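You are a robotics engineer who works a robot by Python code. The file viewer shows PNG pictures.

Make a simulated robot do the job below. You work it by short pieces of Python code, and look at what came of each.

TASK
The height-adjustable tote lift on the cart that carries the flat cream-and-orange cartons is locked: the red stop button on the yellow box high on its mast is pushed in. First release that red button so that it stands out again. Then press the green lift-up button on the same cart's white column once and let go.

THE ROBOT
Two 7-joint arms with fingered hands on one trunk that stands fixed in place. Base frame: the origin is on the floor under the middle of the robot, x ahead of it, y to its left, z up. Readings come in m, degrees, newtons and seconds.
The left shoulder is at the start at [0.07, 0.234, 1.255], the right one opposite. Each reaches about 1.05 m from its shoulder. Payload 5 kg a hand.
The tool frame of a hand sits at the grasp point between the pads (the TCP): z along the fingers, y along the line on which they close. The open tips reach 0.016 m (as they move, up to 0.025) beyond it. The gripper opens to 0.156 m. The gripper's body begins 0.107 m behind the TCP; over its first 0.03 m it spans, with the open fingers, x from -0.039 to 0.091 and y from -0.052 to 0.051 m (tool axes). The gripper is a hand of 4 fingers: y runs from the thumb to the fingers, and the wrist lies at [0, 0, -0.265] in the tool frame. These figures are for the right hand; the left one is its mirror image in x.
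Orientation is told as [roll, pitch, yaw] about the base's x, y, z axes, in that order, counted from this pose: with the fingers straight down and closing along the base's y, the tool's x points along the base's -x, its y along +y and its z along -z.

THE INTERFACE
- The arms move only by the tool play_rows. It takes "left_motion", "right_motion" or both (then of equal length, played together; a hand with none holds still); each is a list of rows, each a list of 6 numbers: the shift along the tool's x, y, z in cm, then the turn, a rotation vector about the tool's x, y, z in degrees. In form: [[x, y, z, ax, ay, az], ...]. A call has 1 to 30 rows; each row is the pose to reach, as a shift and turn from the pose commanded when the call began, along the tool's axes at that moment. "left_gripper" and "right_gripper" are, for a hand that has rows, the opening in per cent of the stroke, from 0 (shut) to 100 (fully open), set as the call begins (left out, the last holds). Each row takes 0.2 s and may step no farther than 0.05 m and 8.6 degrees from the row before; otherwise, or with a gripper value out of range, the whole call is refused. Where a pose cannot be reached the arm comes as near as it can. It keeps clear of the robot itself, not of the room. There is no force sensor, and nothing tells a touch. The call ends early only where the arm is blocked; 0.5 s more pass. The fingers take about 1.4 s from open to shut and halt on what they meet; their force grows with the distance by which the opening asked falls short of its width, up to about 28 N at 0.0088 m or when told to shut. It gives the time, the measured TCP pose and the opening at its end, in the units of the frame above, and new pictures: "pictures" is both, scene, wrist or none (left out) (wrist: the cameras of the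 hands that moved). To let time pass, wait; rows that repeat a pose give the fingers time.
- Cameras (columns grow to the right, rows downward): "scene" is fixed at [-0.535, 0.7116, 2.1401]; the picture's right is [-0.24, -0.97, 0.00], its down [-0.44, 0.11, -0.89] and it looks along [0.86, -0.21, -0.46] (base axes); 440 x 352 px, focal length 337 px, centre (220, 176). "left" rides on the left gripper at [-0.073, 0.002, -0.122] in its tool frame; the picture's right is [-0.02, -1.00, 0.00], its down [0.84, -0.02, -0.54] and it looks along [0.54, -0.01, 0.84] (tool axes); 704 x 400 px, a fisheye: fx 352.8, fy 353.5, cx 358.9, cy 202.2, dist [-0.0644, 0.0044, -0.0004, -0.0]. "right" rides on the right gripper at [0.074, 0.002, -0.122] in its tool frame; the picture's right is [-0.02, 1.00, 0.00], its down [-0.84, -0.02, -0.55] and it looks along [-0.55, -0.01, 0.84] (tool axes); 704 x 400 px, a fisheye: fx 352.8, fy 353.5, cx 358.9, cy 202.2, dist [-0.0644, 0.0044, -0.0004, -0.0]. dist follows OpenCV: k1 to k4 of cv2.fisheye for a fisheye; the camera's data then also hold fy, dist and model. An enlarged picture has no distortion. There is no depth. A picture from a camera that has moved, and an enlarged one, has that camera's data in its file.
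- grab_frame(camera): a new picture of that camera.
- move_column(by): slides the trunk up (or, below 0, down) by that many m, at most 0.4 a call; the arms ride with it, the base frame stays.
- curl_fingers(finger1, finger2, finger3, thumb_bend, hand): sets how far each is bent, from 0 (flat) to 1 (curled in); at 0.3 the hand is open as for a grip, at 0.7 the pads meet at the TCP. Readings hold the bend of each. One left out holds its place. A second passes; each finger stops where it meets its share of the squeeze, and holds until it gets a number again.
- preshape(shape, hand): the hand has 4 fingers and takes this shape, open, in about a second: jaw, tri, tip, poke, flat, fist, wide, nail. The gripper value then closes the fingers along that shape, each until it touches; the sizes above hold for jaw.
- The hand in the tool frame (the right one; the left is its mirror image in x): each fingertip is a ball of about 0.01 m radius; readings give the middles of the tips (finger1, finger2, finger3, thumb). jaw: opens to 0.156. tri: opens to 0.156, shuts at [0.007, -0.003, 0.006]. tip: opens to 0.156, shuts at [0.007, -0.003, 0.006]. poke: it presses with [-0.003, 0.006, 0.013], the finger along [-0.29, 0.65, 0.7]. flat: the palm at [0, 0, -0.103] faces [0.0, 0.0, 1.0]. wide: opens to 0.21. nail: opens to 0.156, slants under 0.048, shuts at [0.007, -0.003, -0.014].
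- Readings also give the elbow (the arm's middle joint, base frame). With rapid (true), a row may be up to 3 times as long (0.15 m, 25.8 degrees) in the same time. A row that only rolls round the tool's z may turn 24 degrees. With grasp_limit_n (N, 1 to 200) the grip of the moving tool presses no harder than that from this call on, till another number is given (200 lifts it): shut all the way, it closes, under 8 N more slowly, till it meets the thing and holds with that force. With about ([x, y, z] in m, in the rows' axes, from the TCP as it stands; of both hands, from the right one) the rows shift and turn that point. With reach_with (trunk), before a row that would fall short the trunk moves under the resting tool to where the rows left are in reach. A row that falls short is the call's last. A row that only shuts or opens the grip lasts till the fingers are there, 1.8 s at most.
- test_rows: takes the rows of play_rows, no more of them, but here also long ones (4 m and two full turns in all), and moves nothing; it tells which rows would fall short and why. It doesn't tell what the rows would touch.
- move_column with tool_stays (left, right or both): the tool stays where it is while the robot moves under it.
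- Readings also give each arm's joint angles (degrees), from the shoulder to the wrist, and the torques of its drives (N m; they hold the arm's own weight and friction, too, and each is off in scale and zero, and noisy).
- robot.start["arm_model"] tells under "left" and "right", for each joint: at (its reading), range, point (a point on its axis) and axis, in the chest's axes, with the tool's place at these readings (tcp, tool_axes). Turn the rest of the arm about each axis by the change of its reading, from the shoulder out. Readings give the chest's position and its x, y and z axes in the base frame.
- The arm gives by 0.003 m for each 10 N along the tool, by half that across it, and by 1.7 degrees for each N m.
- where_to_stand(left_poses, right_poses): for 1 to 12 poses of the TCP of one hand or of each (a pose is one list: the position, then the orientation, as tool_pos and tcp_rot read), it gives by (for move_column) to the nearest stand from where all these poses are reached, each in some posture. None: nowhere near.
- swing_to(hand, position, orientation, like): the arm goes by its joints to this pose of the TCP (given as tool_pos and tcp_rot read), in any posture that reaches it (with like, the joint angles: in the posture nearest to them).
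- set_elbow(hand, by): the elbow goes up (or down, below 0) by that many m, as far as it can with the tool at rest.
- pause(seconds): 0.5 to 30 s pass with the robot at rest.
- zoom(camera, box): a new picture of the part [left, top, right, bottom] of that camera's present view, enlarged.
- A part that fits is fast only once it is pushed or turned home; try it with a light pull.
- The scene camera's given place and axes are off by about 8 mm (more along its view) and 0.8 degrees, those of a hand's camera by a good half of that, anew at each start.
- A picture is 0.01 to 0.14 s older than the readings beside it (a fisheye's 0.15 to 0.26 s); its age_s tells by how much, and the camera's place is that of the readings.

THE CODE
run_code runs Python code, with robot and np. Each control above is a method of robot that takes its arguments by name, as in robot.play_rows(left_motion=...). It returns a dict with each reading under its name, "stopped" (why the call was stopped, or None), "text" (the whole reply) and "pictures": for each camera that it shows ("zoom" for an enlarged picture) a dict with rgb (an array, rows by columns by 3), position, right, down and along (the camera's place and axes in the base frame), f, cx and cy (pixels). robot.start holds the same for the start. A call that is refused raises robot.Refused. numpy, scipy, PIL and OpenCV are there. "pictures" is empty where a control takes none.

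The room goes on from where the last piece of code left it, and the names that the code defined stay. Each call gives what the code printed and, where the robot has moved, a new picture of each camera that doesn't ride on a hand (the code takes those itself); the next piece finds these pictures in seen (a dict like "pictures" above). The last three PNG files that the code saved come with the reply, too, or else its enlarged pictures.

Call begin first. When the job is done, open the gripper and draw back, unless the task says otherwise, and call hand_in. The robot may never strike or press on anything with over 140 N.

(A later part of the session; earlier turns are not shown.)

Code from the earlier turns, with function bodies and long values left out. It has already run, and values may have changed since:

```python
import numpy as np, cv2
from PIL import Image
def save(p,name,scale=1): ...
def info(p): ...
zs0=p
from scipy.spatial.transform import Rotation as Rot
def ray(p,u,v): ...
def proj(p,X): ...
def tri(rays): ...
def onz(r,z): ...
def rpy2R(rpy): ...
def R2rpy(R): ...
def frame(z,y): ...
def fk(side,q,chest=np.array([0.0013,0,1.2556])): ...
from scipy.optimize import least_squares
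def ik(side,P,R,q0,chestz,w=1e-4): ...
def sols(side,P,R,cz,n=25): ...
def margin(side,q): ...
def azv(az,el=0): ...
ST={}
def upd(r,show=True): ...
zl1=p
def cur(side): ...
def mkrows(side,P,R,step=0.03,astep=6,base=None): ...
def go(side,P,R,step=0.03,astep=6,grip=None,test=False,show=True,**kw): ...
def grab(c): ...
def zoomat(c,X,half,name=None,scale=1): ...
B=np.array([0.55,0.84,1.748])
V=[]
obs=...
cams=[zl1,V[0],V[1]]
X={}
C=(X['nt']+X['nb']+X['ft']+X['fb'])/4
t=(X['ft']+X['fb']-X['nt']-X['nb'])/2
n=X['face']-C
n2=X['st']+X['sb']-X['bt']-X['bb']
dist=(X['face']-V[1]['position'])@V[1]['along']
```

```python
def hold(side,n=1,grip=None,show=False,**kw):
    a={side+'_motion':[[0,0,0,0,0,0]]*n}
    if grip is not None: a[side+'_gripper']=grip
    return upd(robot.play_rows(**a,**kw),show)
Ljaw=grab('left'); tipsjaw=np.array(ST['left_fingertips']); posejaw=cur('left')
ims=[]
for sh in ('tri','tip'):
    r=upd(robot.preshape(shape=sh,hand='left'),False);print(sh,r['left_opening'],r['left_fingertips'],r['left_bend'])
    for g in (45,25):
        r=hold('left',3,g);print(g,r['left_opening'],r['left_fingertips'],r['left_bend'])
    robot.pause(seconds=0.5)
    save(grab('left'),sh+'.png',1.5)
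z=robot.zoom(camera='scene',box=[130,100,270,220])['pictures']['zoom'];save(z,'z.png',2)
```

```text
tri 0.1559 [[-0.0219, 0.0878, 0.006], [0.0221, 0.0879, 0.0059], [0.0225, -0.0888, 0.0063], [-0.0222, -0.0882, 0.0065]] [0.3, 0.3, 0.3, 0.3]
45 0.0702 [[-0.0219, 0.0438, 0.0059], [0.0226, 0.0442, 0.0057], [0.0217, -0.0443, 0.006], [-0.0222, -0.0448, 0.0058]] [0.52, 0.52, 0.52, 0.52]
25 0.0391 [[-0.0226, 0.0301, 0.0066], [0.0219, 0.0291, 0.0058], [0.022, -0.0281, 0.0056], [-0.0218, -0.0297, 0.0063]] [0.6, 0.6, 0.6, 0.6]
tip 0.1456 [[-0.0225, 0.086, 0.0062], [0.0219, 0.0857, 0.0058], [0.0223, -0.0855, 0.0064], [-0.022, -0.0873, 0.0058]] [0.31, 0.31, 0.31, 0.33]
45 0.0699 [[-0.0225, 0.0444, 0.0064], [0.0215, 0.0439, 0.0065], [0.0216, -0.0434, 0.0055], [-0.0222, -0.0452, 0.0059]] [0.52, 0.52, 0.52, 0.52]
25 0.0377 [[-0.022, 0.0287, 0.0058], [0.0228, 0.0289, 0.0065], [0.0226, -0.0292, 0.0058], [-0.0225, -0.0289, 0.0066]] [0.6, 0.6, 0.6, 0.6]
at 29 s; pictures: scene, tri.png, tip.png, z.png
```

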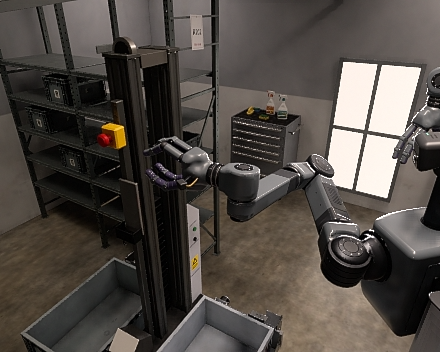

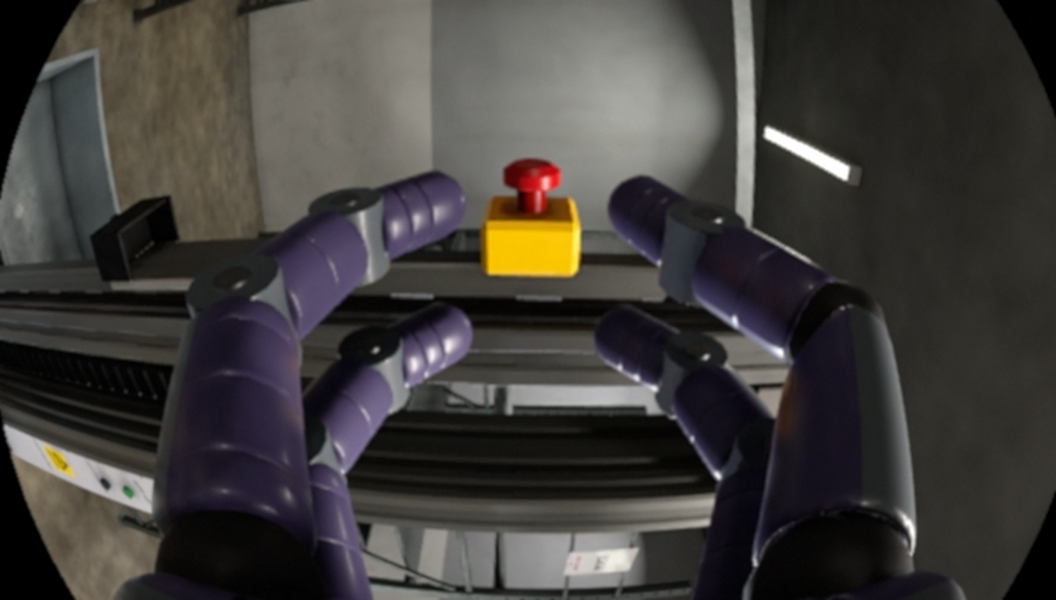

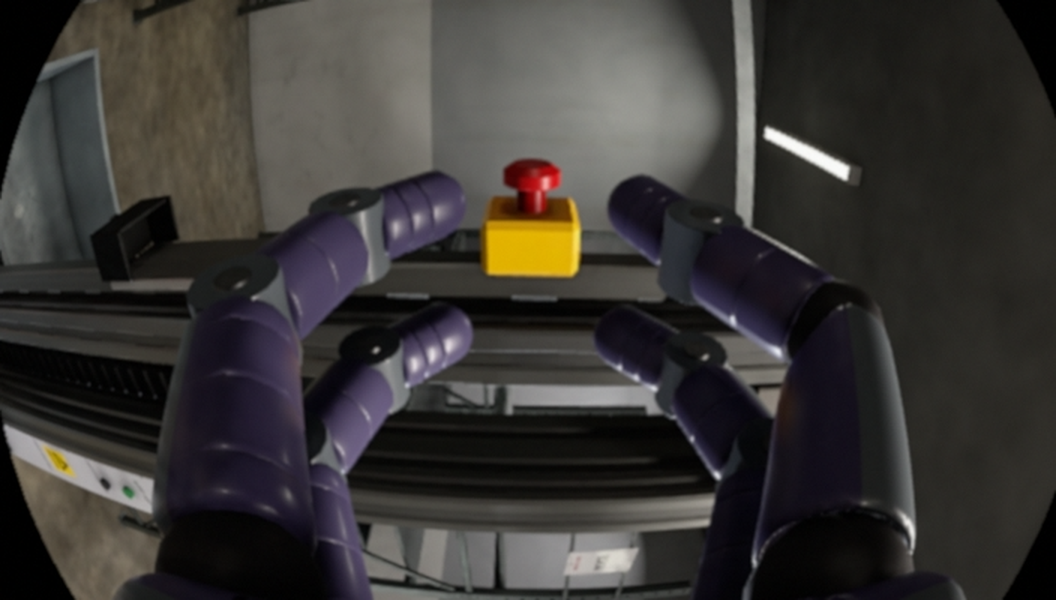

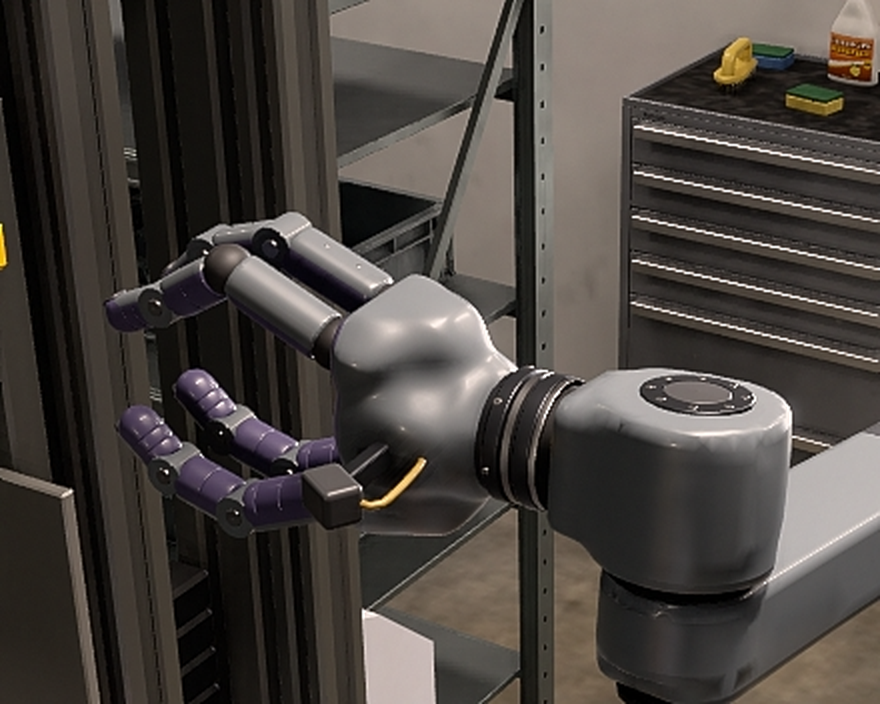

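```python
from PIL import ImageDraw
def tipsW(side,tips=None):
    P,R=cur(side); t=np.array(ST[side+'_fingertips']) if tips is None else np.array(tips)
    return P+t@R.T
def circ3(C,axis,r,n=48):
    a=np.array(axis,float);a/=np.linalg.norm(a);u=np.cross(a,[0.3,0.5,0.81]);u/=np.linalg.norm(u);v=np.cross(a,u)
    return [C+r*(np.cos(t)*u+np.sin(t)*v) for t in np.linspace(0,2*np.pi,n)]
def overlay(p,curves,name,scale=1.5,pts=()):
    im=Image.fromarray(p['rgb']).resize((int(p['rgb'].shape[1]*scale),int(p['rgb'].shape[0]*scale)),Image.LANCZOS);d=ImageDraw.Draw(im)
    for c in curves:
        d.line([tuple(proj(p,x)*scale) for x in c],fill=(0,255,0),width=1)
    for x in pts:
        u,v=proj(p,x)*scale;d.line([(u-4,v),(u+4,v)],fill=(0,255,255));d.line([(u,v-4),(u,v+4)],fill=(0,255,255))
    im.save(name)
def balls(p,T,r=0.01): return [circ3(t,t-p['position'],r) for t in T]
T=[];
for i in range(6):
    upd(robot.pause(seconds=0.5),False);T.append(ST['left_fingertips'])
Tm=np.mean(T,0);print(Tm,np.std(T,0))
zt=robot.zoom(camera='left',box=[260,90,460,260])['pictures']['zoom'];info(zt)
poset=cur('left')
overlay(zt,balls(zt,tipsW('left',Tm)),'z.png')
```

```text
[[-0.022   0.0287  0.0058]
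 [ 0.0228  0.0289  0.0065]
 [ 0.0226 -0.0292  0.0058]
 [-0.0225 -0.0289  0.0066]] [[0. 0. 0.]
 [0. 0. 0.]
 [0. 0. 0.]
 [0. 0. 0.]]
{'position': array([0.2003, 0.6512, 1.7484]), 'right': array([-0.0218,  0.016 ,  0.9996]), 'down': array([ 0.2917, -0.9562,  0.0216]), 'along': array([0.9563, 0.2921, 0.0162]), 'f': 1150.2, 'cx': 347.8, 'cy': 450.5, 'age_s': 0.165} (704, 704, 3)
at 32 s; pictures: scene, z.png
```

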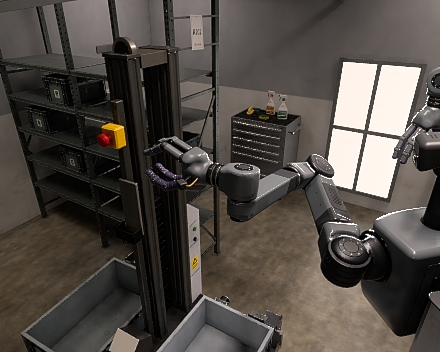

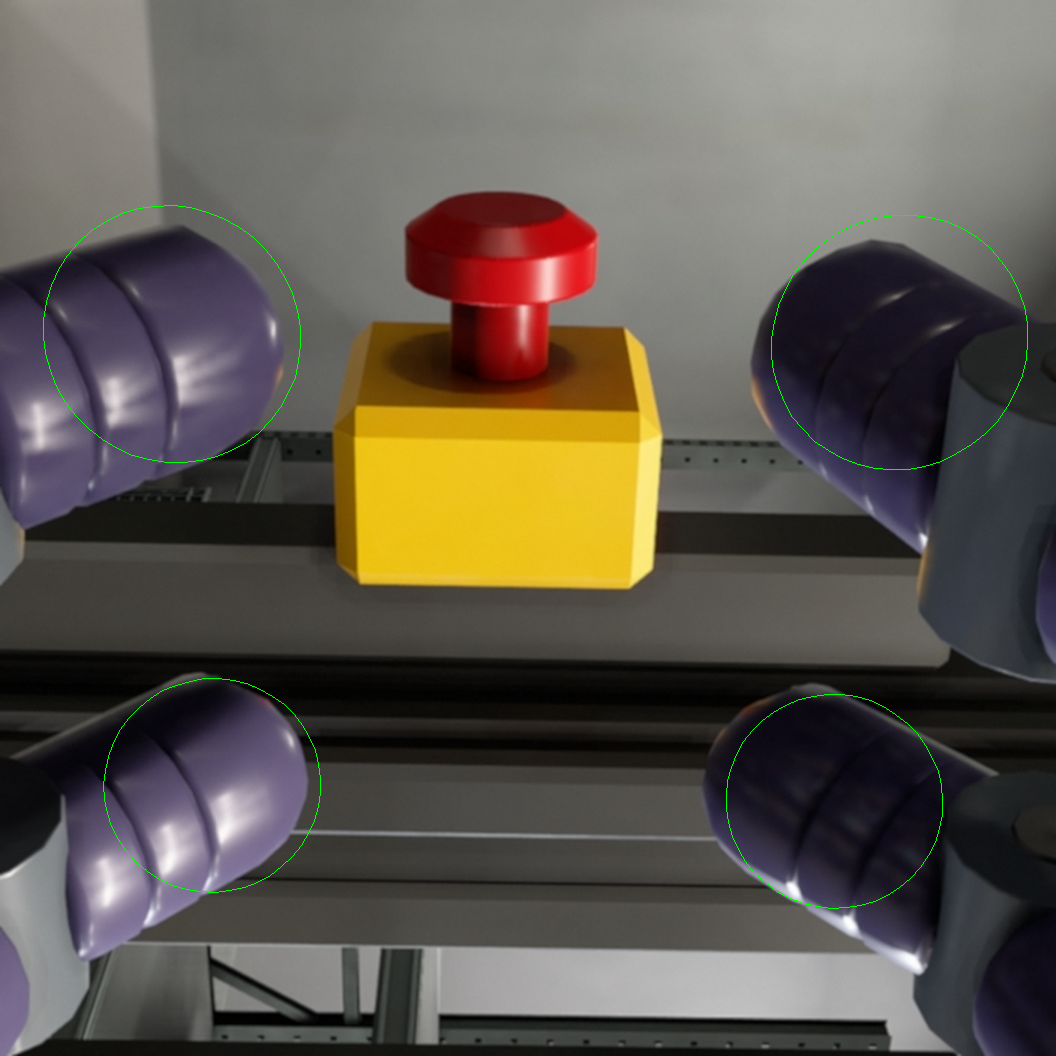

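```python
F=X['face'].copy(); nB=azv(136.4); tB=azv(46.4); Cbox=C.copy()
G=F-0.0115*nB
Rg=frame(azv(15),[0,0,-1]); off=np.array([0.022,0,0.006])
Pg=G-Rg@off; print(Pg)
upd(robot.preshape(shape='jaw',hand='left'),False)
hold('left',3,45)
Pp=Pg-0.05*Rg[:,2]
go('left',Pp,Rg,test=True)
go('left',Pp,Rg,step=0.02,astep=4)
upd(robot.pause(seconds=0.5))
def btn(F): return [circ3(F,nB,0.0135),circ3(F-0.006*nB,nB,0.02),circ3(F-0.0155*nB,nB,0.02),[X[k] for k in('nt','ft','fb','nb','nt')]]
zt=robot.zoom(camera='left',box=[240,30,480,280])['pictures']['zoom'];V.append(zt)
overlay(zt,balls(zt,tipsW('left'))+btn(F),'z.png')
z=robot.zoom(camera='scene',box=[70,100,170,190])['pictures']['zoom'];save(z,'z2.png',2)
```

```text
[0.5196 0.8648 1.7477]
every row is in reach
left fingertips at the last pose, as now bent (base frame): [[0.471, 0.875, 1.702], [0.483, 0.833, 1.702], [0.483, 0.833, 1.79], [0.472, 0.876, 1.791]]
stopped None t 38.4
left [0.4713, 0.852, 1.7457] [-89.8, 0.1, 104.8] open 0.07 q [127.1, 16.9, 85.8, 93.3, 143.9, 93.9, -98.5] elb [0.3274, 0.3635, 1.725]
right [0.3791, -0.2338, 1.6537] [0.1, -0.1, -0.2] open 0.1559 q [11.1, 135.5, 23.9, 105.4, -34.7, 104.6, 118.9] elb [0.0492, -0.4716, 1.7826]
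chest [-0.0006, -0.0006, 1.525]
stopped None t 38.9
left [0.4709, 0.8533, 1.7438] [-89.7, 0.3, 104.9] open 0.07 q [127.1, 16.9, 85.8, 93.4, 144.0, 93.8, -98.5] elb [0.3274, 0.3635, 1.725]
right [0.3783, -0.233, 1.6548] [0.1, 0.0, -0.2] open 0.1559 q [11.1, 135.5, 23.9, 105.4, -34.7, 104.6, 118.9] elb [0.0492, -0.4716, 1.7826]
chest [-0.0004, -0.0008, 1.5252]
at 39 s; pictures: scene, z.png, z2.png
```

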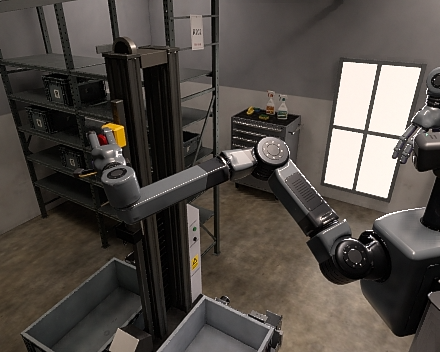

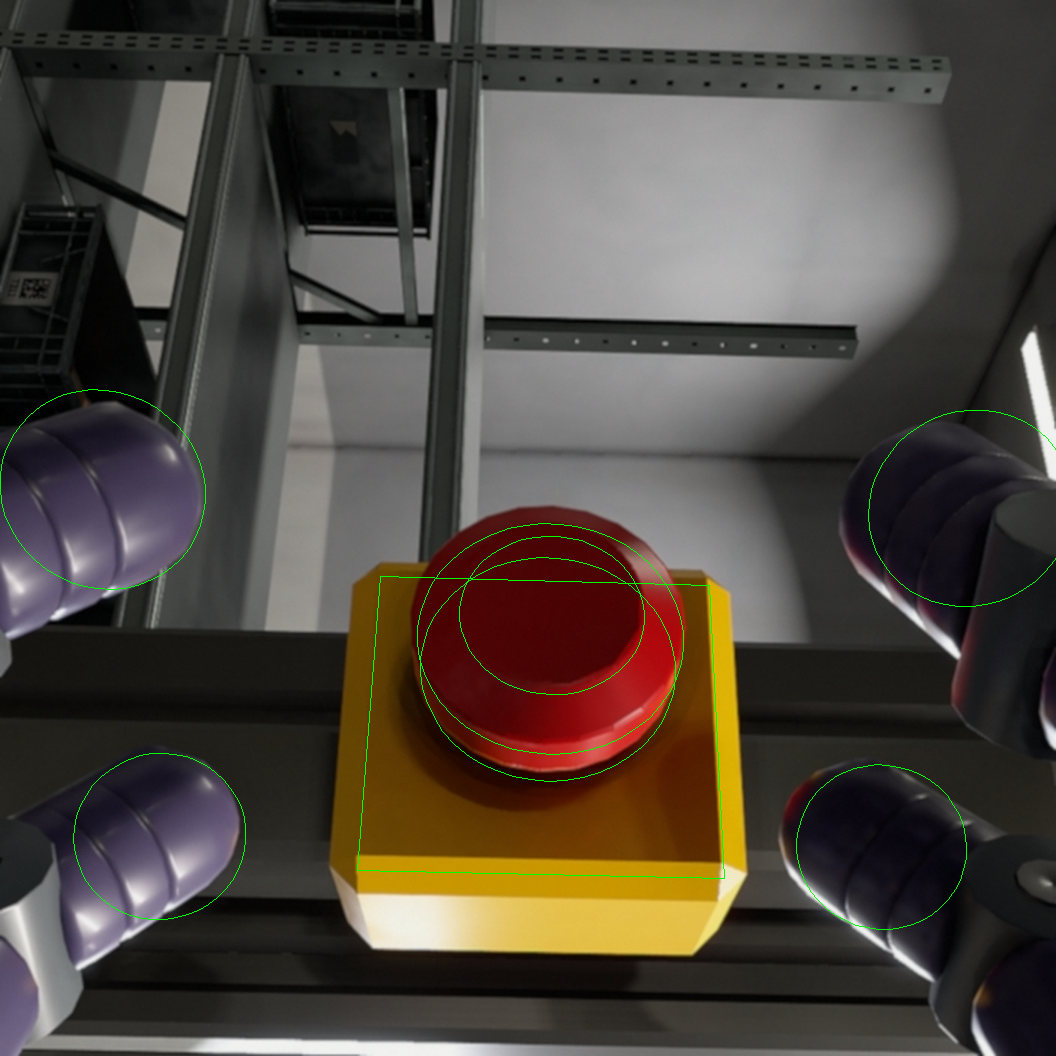

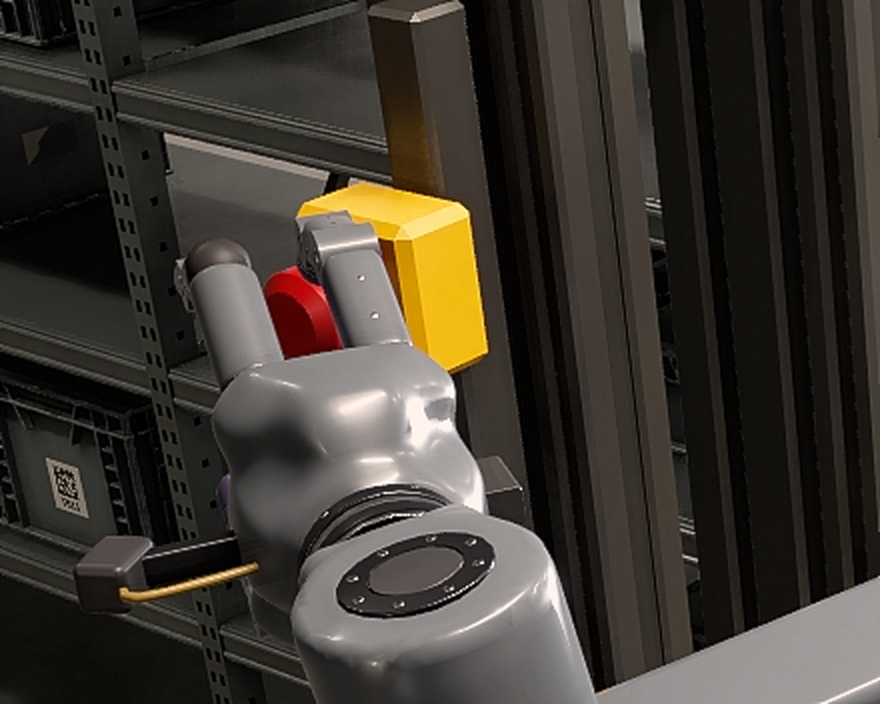

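```python
obs4={'nt':(723,862),'nb':(358,855),'ft':(707,571),'fb':(380,563),'st':(721,898),'sb':(361,893),'bt':(693,955),'bb':(374,948),'face':(549,600)}
cams=[zl1,V[0],V[1],V[2]]
keys=list(obs.keys())
def corr(p,d):
    M=np.column_stack([p['right'],p['down'],p['along']]);q=dict(p)
    M2=M@Rot.from_rotvec(d[3:]).as_matrix()
    q['position']=p['position']+M@d[:3];q['right'],q['down'],q['along']=M2.T
    return q
tipW=tipsW('left',[[-0.022,0.045,0.006],[0.022,0.045,0.006],[0.022,-0.045,0.006],[-0.022,-0.045,0.006]])
tipobs=np.array([proj(V[2],t) for t in tipsW('left')])+np.array([[-5,8],[-8,-3],[-17,-5],[-27,10]])/1.5
def res(x):
    he=x[:6];pv=x[6:30].reshape(4,6);P=x[30:].reshape(-1,3);r=[]
    for i,c in enumerate(cams):
        cc=corr(c,he+pv[i])
        for k,Pk in zip(keys,P):
            uv=np.array(obs[k][i]) if i<3 else np.array(obs4[k])/1.5
            r+=list((proj(cc,Pk)-uv)/(1.5 if k!='face' else 3))
    cc=corr(V[2],he)
    for t,uv in zip(tipsW('left'),tipobs): r+=list((proj(cc,t)-uv)/6)
    r+=list(he[:3]/0.003)+list(he[3:]/0.007)+list((pv[:,:3]/0.0008).ravel())+list((pv[:,3:]/0.002).ravel())
    return np.array(r)
x0=np.r_[np.zeros(30),np.array([X[k] for k in keys]).ravel()]
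s=least_squares(res,x0,x_scale=0.001);print(s.cost,s.x[:6],s.x[6:30].reshape(4,6))
HE=s.x[:6]
X={k:v for k,v in zip(keys,s.x[30:].reshape(-1,3))};print(X)
Cbox=(X['nt']+X['nb']+X['ft']+X['fb'])/4;F=X['face'];t=X['ft']+X['fb']-X['nt']-X['nb'];print(F-Cbox,np.degrees(np.arctan2(t[1],t[0])))
G=F-0.0115*nB;Pg=G-Rg@off;print(Pg, Rg.T@(Pg-cur('left')[0]))
```

```text
25.603260039219677 [ 0.0012  0.0009 -0.003   0.0058  0.002   0.0009] [[-0.0001 -0.0003 -0.0005  0.0015  0.0007 -0.0007]
 [ 0.0003  0.0001 -0.     -0.0005  0.0001 -0.0001]
 [-0.0004  0.0001  0.0002 -0.0007 -0.001   0.0002]
 [ 0.0001  0.0004  0.0002  0.0001  0.0003  0.0007]]
{'nt': array([0.5291, 0.8114, 1.7792]), 'nb': array([0.5288, 0.8113, 1.7196]), 'ft': array([0.5675, 0.8521, 1.7791]), 'fb': array([0.5676, 0.8522, 1.7197]), 'st': array([0.5295, 0.8045, 1.7792]), 'sb': array([0.5292, 0.8043, 1.7198]), 'bt': array([0.5559, 0.782 , 1.7795]), 'bb': array([0.5558, 0.7819, 1.7194]), 'face': array([0.5224, 0.8558, 1.7494])}
[-0.0258  0.024   0.    ] 46.62050654421143
[0.5193 0.8675 1.7494] [-0.0012 -0.0056  0.0504]
at 39 s; pictures: none, as the robot has not moved
```

```python
go('left',Pg-0.02*Rg[:,2],Rg,step=0.01)
go('left',Pg,Rg,step=0.007)
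upd(robot.pause(seconds=0.5))
def look(name='z.png',box=[240,100,480,330],ov=True):
    z=corr(robot.zoom(camera='left',box=box)['pictures']['zoom'],HE)
    overlay(z,(balls(z,tipsW('left'))+btn(F)) if ov else [],name)
    return z
def rel():
    return np.array([[(t-F)@nB,(t-F)@tB,(t-F)[2]] for t in tipsW('left')])*1000
zg=look();print(rel())
z=robot.zoom(camera='scene',box=[70,100,150,170])['pictures']['zoom'];save(z,'z2.png',2)
```

```text
stopped None t 40.2
left [0.4998, 0.8615, 1.7517] [-90.0, -0.4, 105.3] open 0.07 q [127.1, 17.1, 87.4, 89.4, 144.3, 89.5, -98.1] elb [0.3269, 0.3665, 1.7227]
right [0.3795, -0.2331, 1.6552] [0.1, 0.0, -0.2] open 0.1559 q [11.1, 135.5, 23.9, 105.4, -34.7, 104.6, 118.9] elb [0.0492, -0.4716, 1.7826]
chest [0.0002, 0.0011, 1.5245]
stopped None t 41.3
left [0.5199, 0.8687, 1.7496] [-90.2, 0.2, 105.0] open 0.07 q [126.7, 18.1, 88.9, 86.3, 144.8, 87.4, -97.4] elb [0.3283, 0.3758, 1.72]
right [0.3793, -0.233, 1.6553] [0.1, 0.0, -0.2] open 0.1559 q [11.1, 135.5, 23.9, 105.4, -34.7, 104.6, 118.9] elb [0.0492, -0.4716, 1.7826]
chest [0.0, 0.0012, 1.5245]
stopped None t 41.8
left [0.52, 0.8687, 1.7494] [-90.1, 0.2, 104.9] open 0.07 q [126.7, 18.1, 88.9, 86.3, 144.8, 87.4, -97.4] elb [0.3283, 0.3758, 1.72]
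right [0.3792, -0.2329, 1.6553] [0.1, 0.0, -0.2] open 0.1559 q [11.1, 135.5, 23.9, 105.4, -34.7, 104.6, 118.9] elb [0.0492, -0.4716, 1.7826]
chest [-0.0001, 0.0013, 1.5245]
[[ 26.6626  23.8006 -43.7045]
 [-10.8529   0.8109 -43.451 ]
 [-11.3774   1.4838  43.7515]
 [ 26.4909  24.1     45.0967]]
at 42 s; pictures: scene, z.png, z2.png
```

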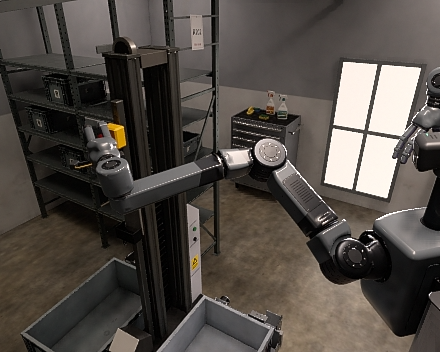

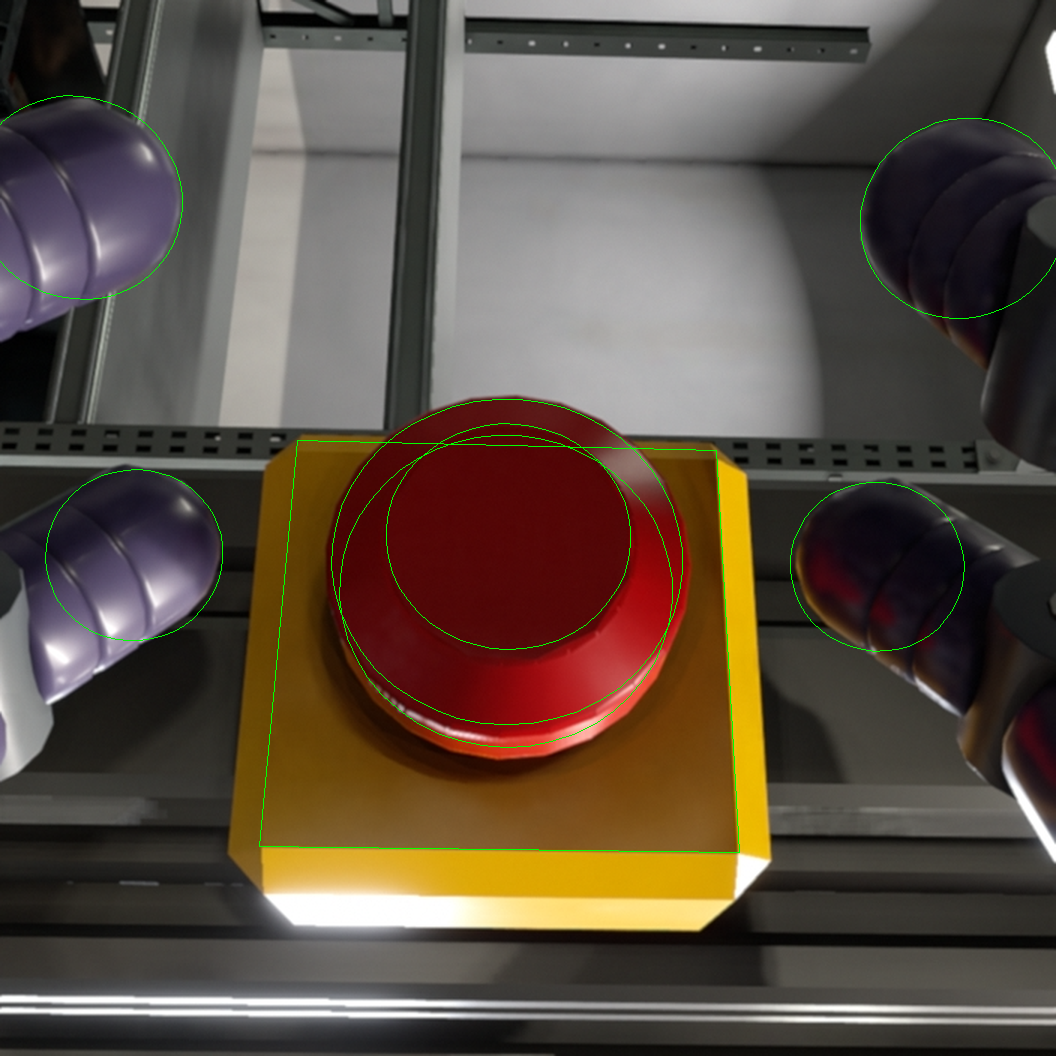

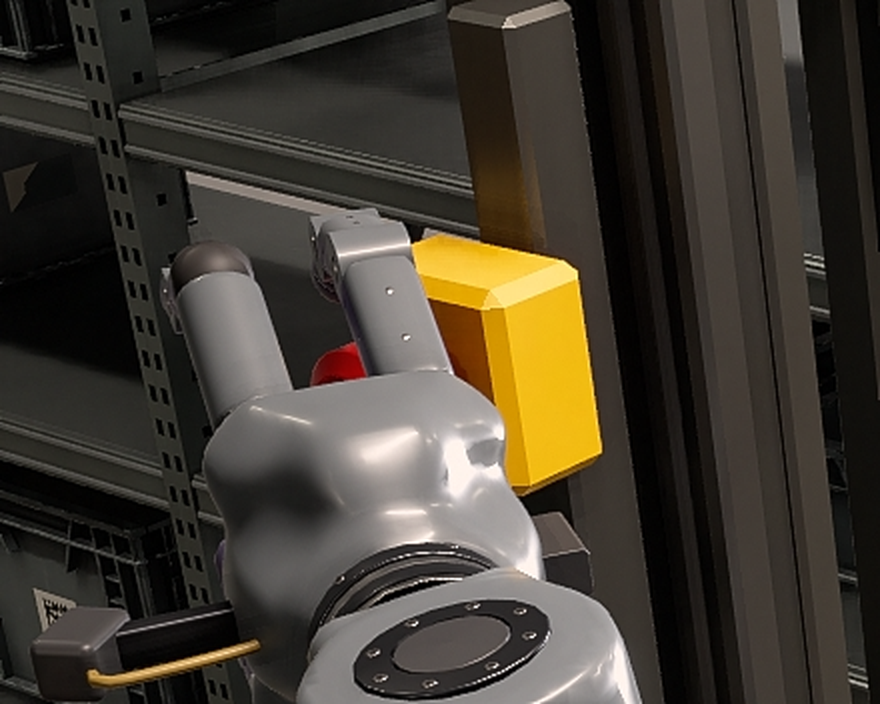

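```python
P0,Rc=cur('left')
go('left',P0-0.0018*tB-0.0005*nB,Rc,show=False)
r=hold('left',4,0,show=True,grasp_limit_n=20)
upd(robot.pause(seconds=0.5),False)
print(ST['left_bend'],ST['left_joint torques']);print(rel())
zg=look()
```

```text
stopped None t 48.5
left [0.5194, 0.8666, 1.7493] [-90.1, 0.2, 104.9] open 0.0108 q [126.6, 17.8, 88.9, 86.6, 144.9, 87.4, -97.5] elb [0.3283, 0.3712, 1.7196]
right [0.3796, -0.233, 1.6552] [0.1, 0.0, -0.2] open 0.1559 q [11.1, 135.5, 23.9, 105.4, -34.7, 104.6, 118.9] elb [0.0492, -0.4716, 1.7826]
chest [0.0003, 0.0012, 1.5245]
[0.71, 0.61, 0.61, 0.7] [15.73, -14.5, -11.55, -8.82, 2.1, 0.39, 0.03]
[[ 25.0409  22.2055  -6.3428]
 [-12.387   -0.4229 -27.1662]
 [-11.7007  -1.7501  28.327 ]
 [ 25.4572  20.9826   5.3512]]
at 49 s; pictures: scene, z.png
```

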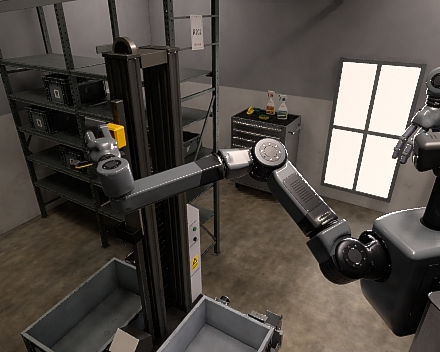

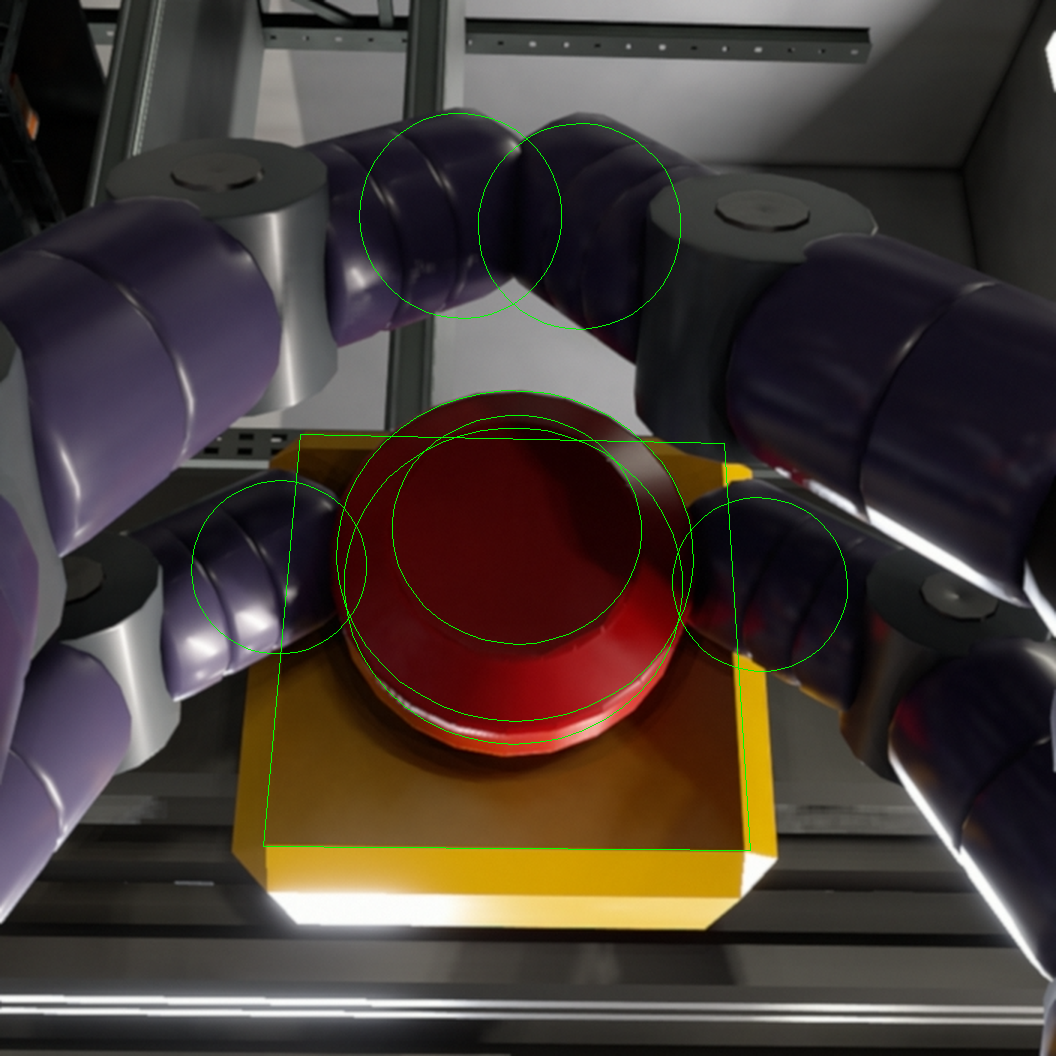

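```python
def jac(side,q):
    J=np.zeros((6,7));p0,r0,_=fk(side,q)
    for i in range(7):
        qq=np.array(q,float);qq[i]+=0.01;p,r,_=fk(side,qq)
        J[:3,i]=(p-p0)/np.radians(0.01);J[3:,i]=Rot.from_matrix(r@r0.T).as_rotvec()/np.radians(0.01)
    return J
def torq(side,n=3):
    T=[]
    for i in range(n):
        upd(robot.pause(seconds=0.5),False);T.append(ST[side+'_joint torques'])
    return np.mean(T,0)
def force(side,tau,tau0):
    J=jac(side,ST[side+'_joint angles'])
    return np.linalg.lstsq(J[:3].T,tau-tau0,rcond=None)[0]
def shift(side,d,n=1,show=False,**kw):
    P0,Rc=cur(side);dd=Rc.T@np.array(d)*100
    return upd(robot.play_rows(**{side+'_motion':[[float(x) for x in np.r_[dd*k/n,0,0,0]] for k in range(1,n+1)]},**kw),show)
tau0=torq('left');zA=look('z0.png',ov=False);PA=cur('left')[0]
for i in range(2):
    r=shift('left',0.002*nB,2);tau=torq('left',2)
    f=force('left',tau,tau0);print(r['stopped'],'moved',(cur('left')[0]-PA)@nB*1000,'F',f@nB,f@tB,f[2],tau-tau0,ST['left_bend']);print(rel()[1:3])
zB=look('z1.png')
```

```text
None moved 0.21379632666103693 F 1.0031087520416369 -0.9097984521603552 0.07050904265065844 [ 0.1467  0.5317 -0.51    0.6933  0.3217 -0.225   0.0133] [0.71, 0.61, 0.61, 0.7]
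[[-12.1016  -0.6464 -27.0875]
 [-11.512   -1.8061  28.4106]]
None moved 0.42413742155189443 F 3.2465199586568585 -0.5107801835676501 0.5292023459586649 [ 0.7767  1.9967 -1.1     1.3733  0.5417 -0.735   0.0233] [0.71, 0.61, 0.61, 0.7]
[[-11.8801  -0.609  -26.9875]
 [-11.2884  -1.7676  28.5106]]
at 57 s; pictures: scene, z0.png, z1.png
```

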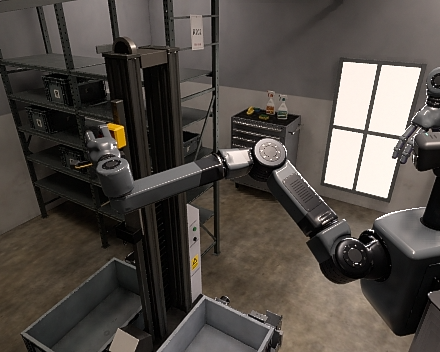

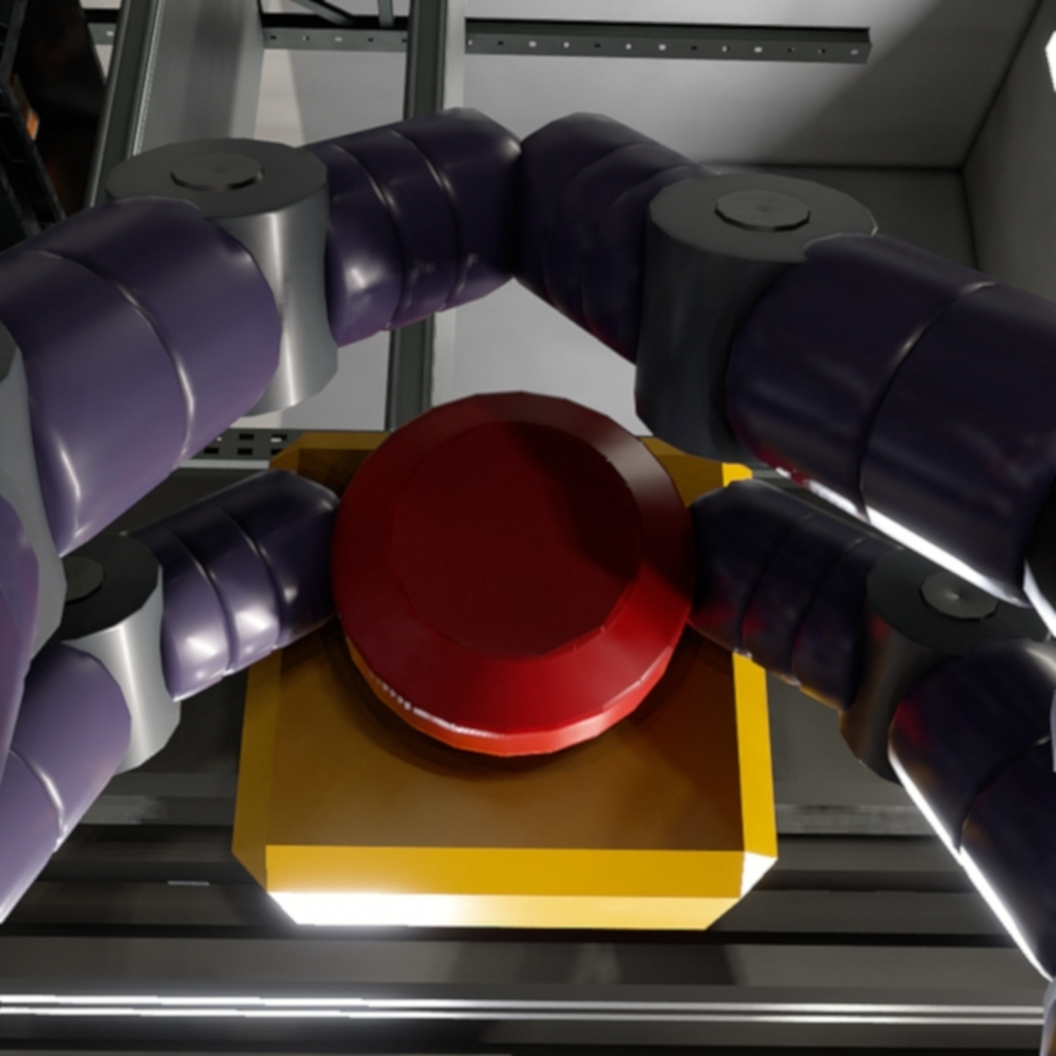

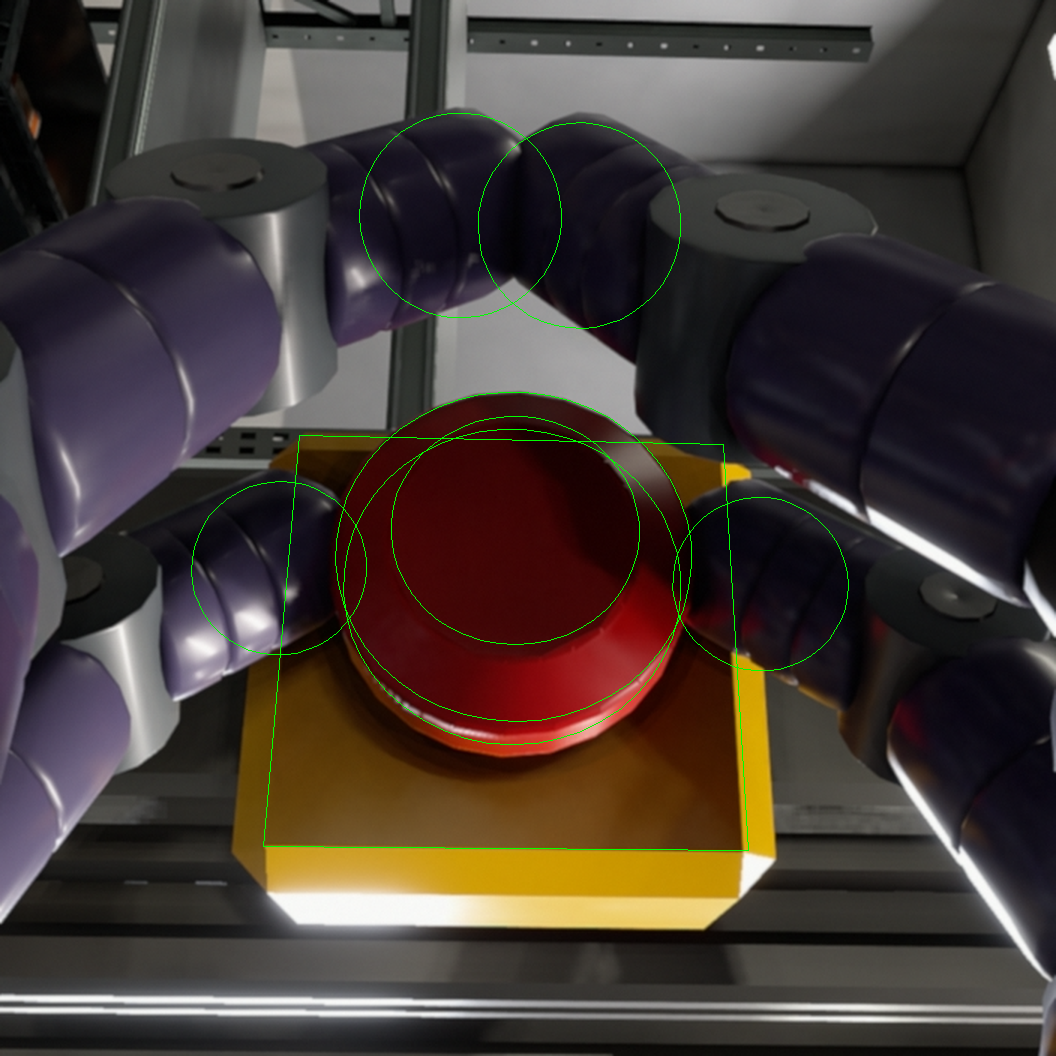

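```python
tot=4
for i in range(4):
    r=shift('left',0.0025*nB,2);tau=torq('left',2);tot+=2.5
    f=force('left',tau,tau0);mv=(cur('left')[0]-PA)@nB*1000
    print(tot,r['stopped'],'moved',round(mv,2),'F',np.round([f@nB,f@tB,f[2]],1),tau-tau0,ST['left_bend']);print(rel()[1:3])
    if mv>4 or f@nB>14: break
zB=look('z1.png')
```

```text
6.5 None moved 1.02 F [ 5.5 -0.7  0.5] [ 1.0667  3.5917 -1.745   2.3983  0.7817 -1.245   0.0133] [0.71, 0.61, 0.61, 0.7]
[[-11.2587   0.9919 -27.098 ]
 [-10.7178  -0.0842  28.4022]]
9.0 None moved 9.07 F [ 0.3 -1.6 -1.1] [-0.3083  0.4917  0.03    0.8283 -0.1233 -0.025  -0.0367] [0.71, 0.61, 0.61, 0.7]
[[ -3.3015  -1.0529 -26.5488]
 [ -2.6312  -2.1631  28.9494]]
at 63 s; pictures: scene, z1.png
```

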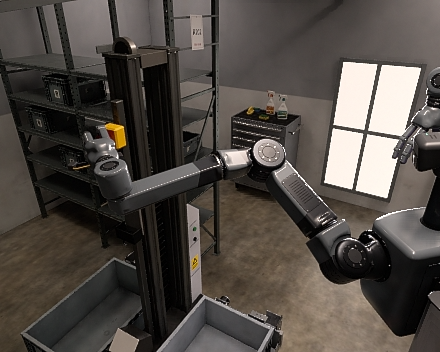

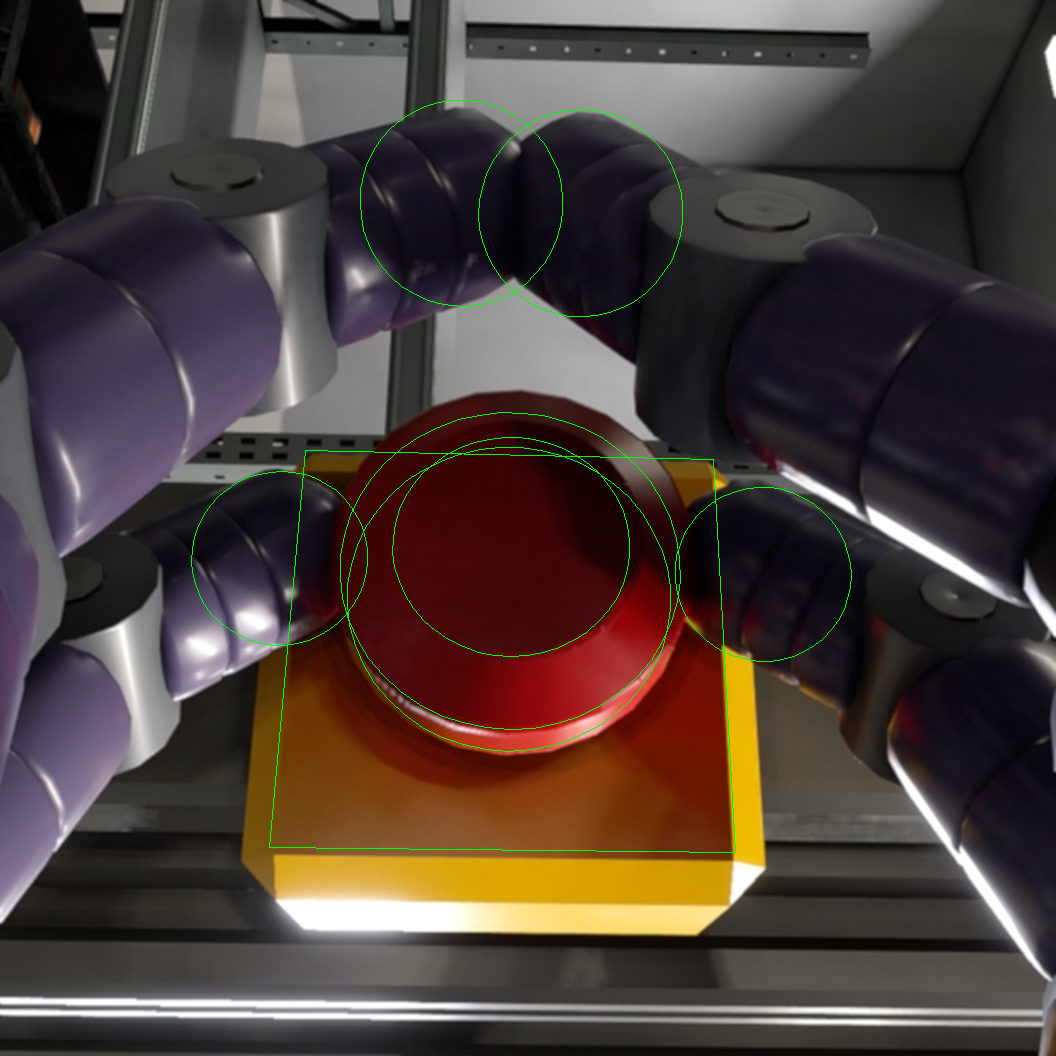

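```python
for i in range(4):
    r=shift('left',0.002*nB,2);tau=torq('left',2);tot+=2
    f=force('left',tau,tau0);mv=(cur('left')[0]-PA)@nB*1000
    print(tot,r['stopped'],'moved',round(mv,2),'F',np.round([f@nB,f@tB,f[2]],1),tau-tau0,ST['left_bend']);print(rel()[1:3])
    if f@nB>3: break
zB=look('z1.png')
```

```text
11.0 None moved 9.2 F [ 2.  -0.1 -0.1] [ 0.0917  1.3267 -0.65    0.9733  0.3167 -0.53    0.0033] [0.71, 0.61, 0.61, 0.7]
[[ -3.1231  -0.8834 -26.3875]
 [ -2.5355  -2.044   29.1106]]
13.0 None moved 9.42 F [ 3.3 -2.6 -2.1] [-0.1483  2.9017 -0.63    2.5383 -0.0583 -0.645  -0.0267] [0.71, 0.61, 0.61, 0.7]
[[ -2.9463  -1.1149 -26.5488]
 [ -2.276   -2.2251  28.9494]]
at 68 s; pictures: scene, z1.png
```

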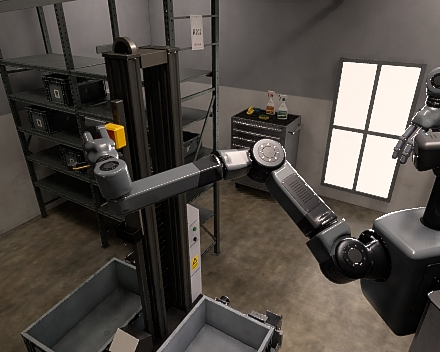

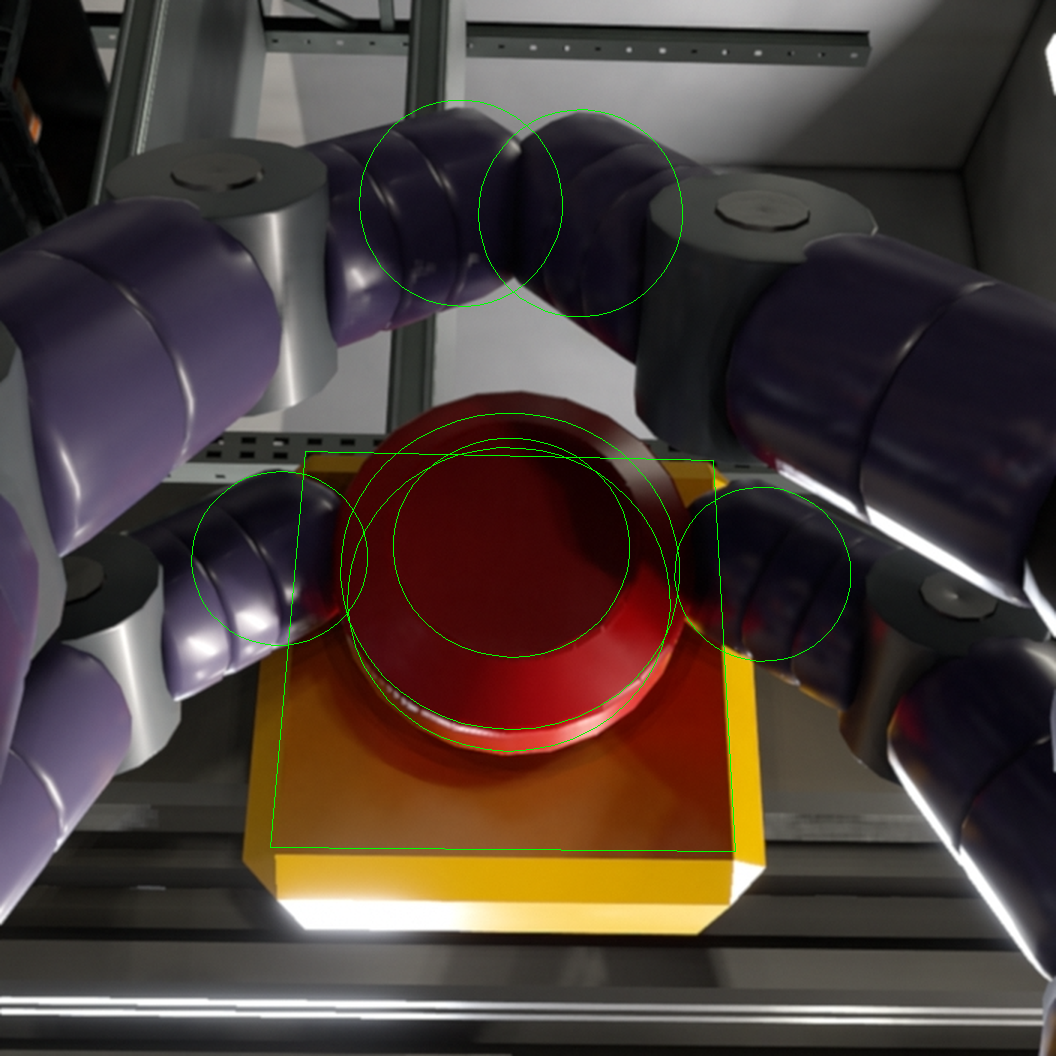

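```python
shift('left',-0.002*nB,2)
hold('left',5,55,show=True)
P0,Rc=cur('left')
go('left',P0-0.08*Rc[:,2]+0.01*nB,Rc,step=0.015)
go('left',[0.34,0.70,1.75],frame(azv(50),[0,0,-1]),step=0.025,astep=4)
upd(robot.pause(seconds=1),False)
z=corr(zoomat('left',B+[0.015,-0.015,0],60),HE);Vout=z
overlay(z,btn(F),'z0.png',1)
z=robot.zoom(camera='scene',box=[80,105,150,165])['pictures']['zoom']
Image.fromarray(np.hstack([zs0['rgb'],z['rgb']])).save('z1.png')
save(grab('left'),'l.png',1.5)
```

```text
stopped None t 72.9
left [0.5096, 0.8734, 1.7501] [-90.2, 0.2, 104.9] open 0.0861 q [127.0, 19.1, 88.4, 85.9, 144.6, 88.1, -97.5] elb [0.3263, 0.3821, 1.72]
right [0.3787, -0.2342, 1.6542] [0.1, 0.0, -0.2] open 0.1559 q [11.1, 135.5, 23.9, 105.4, -34.7, 104.6, 118.9] elb [0.0483, -0.4707, 1.7846]
chest [0.0005, -0.0001, 1.5257]
stopped None t 74.7
left [0.4267, 0.8585, 1.751] [-90.2, 0.2, 104.9] open 0.0862 q [133.0, 18.9, 84.3, 94.6, 138.8, 96.4, -101.3] elb [0.3016, 0.3797, 1.7471]
right [0.3787, -0.234, 1.6543] [0.1, 0.0, -0.2] open 0.1559 q [11.1, 135.5, 23.9, 105.4, -34.7, 104.6, 118.8] elb [0.049, -0.47, 1.7868]
chest [-0.0001, 0.0004, 1.5249]
stopped None t 77.5
left [0.3432, 0.7001, 1.7501] [-89.8, -0.3, 139.7] open 0.0862 q [111.4, -21.7, 69.7, 141.3, 145.2, 73.7, -89.2] elb [0.3801, 0.1327, 1.6606]
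right [0.3806, -0.2345, 1.6544] [0.2, 0.0, -0.2] open 0.1559 q [11.1, 135.5, 23.9, 105.4, -34.7, 104.6, 118.8] elb [0.049, -0.47, 1.7868]
chest [0.0016, -0.0006, 1.5247]
at 79 s; pictures: scene, z0.png, z1.png, l.png
```

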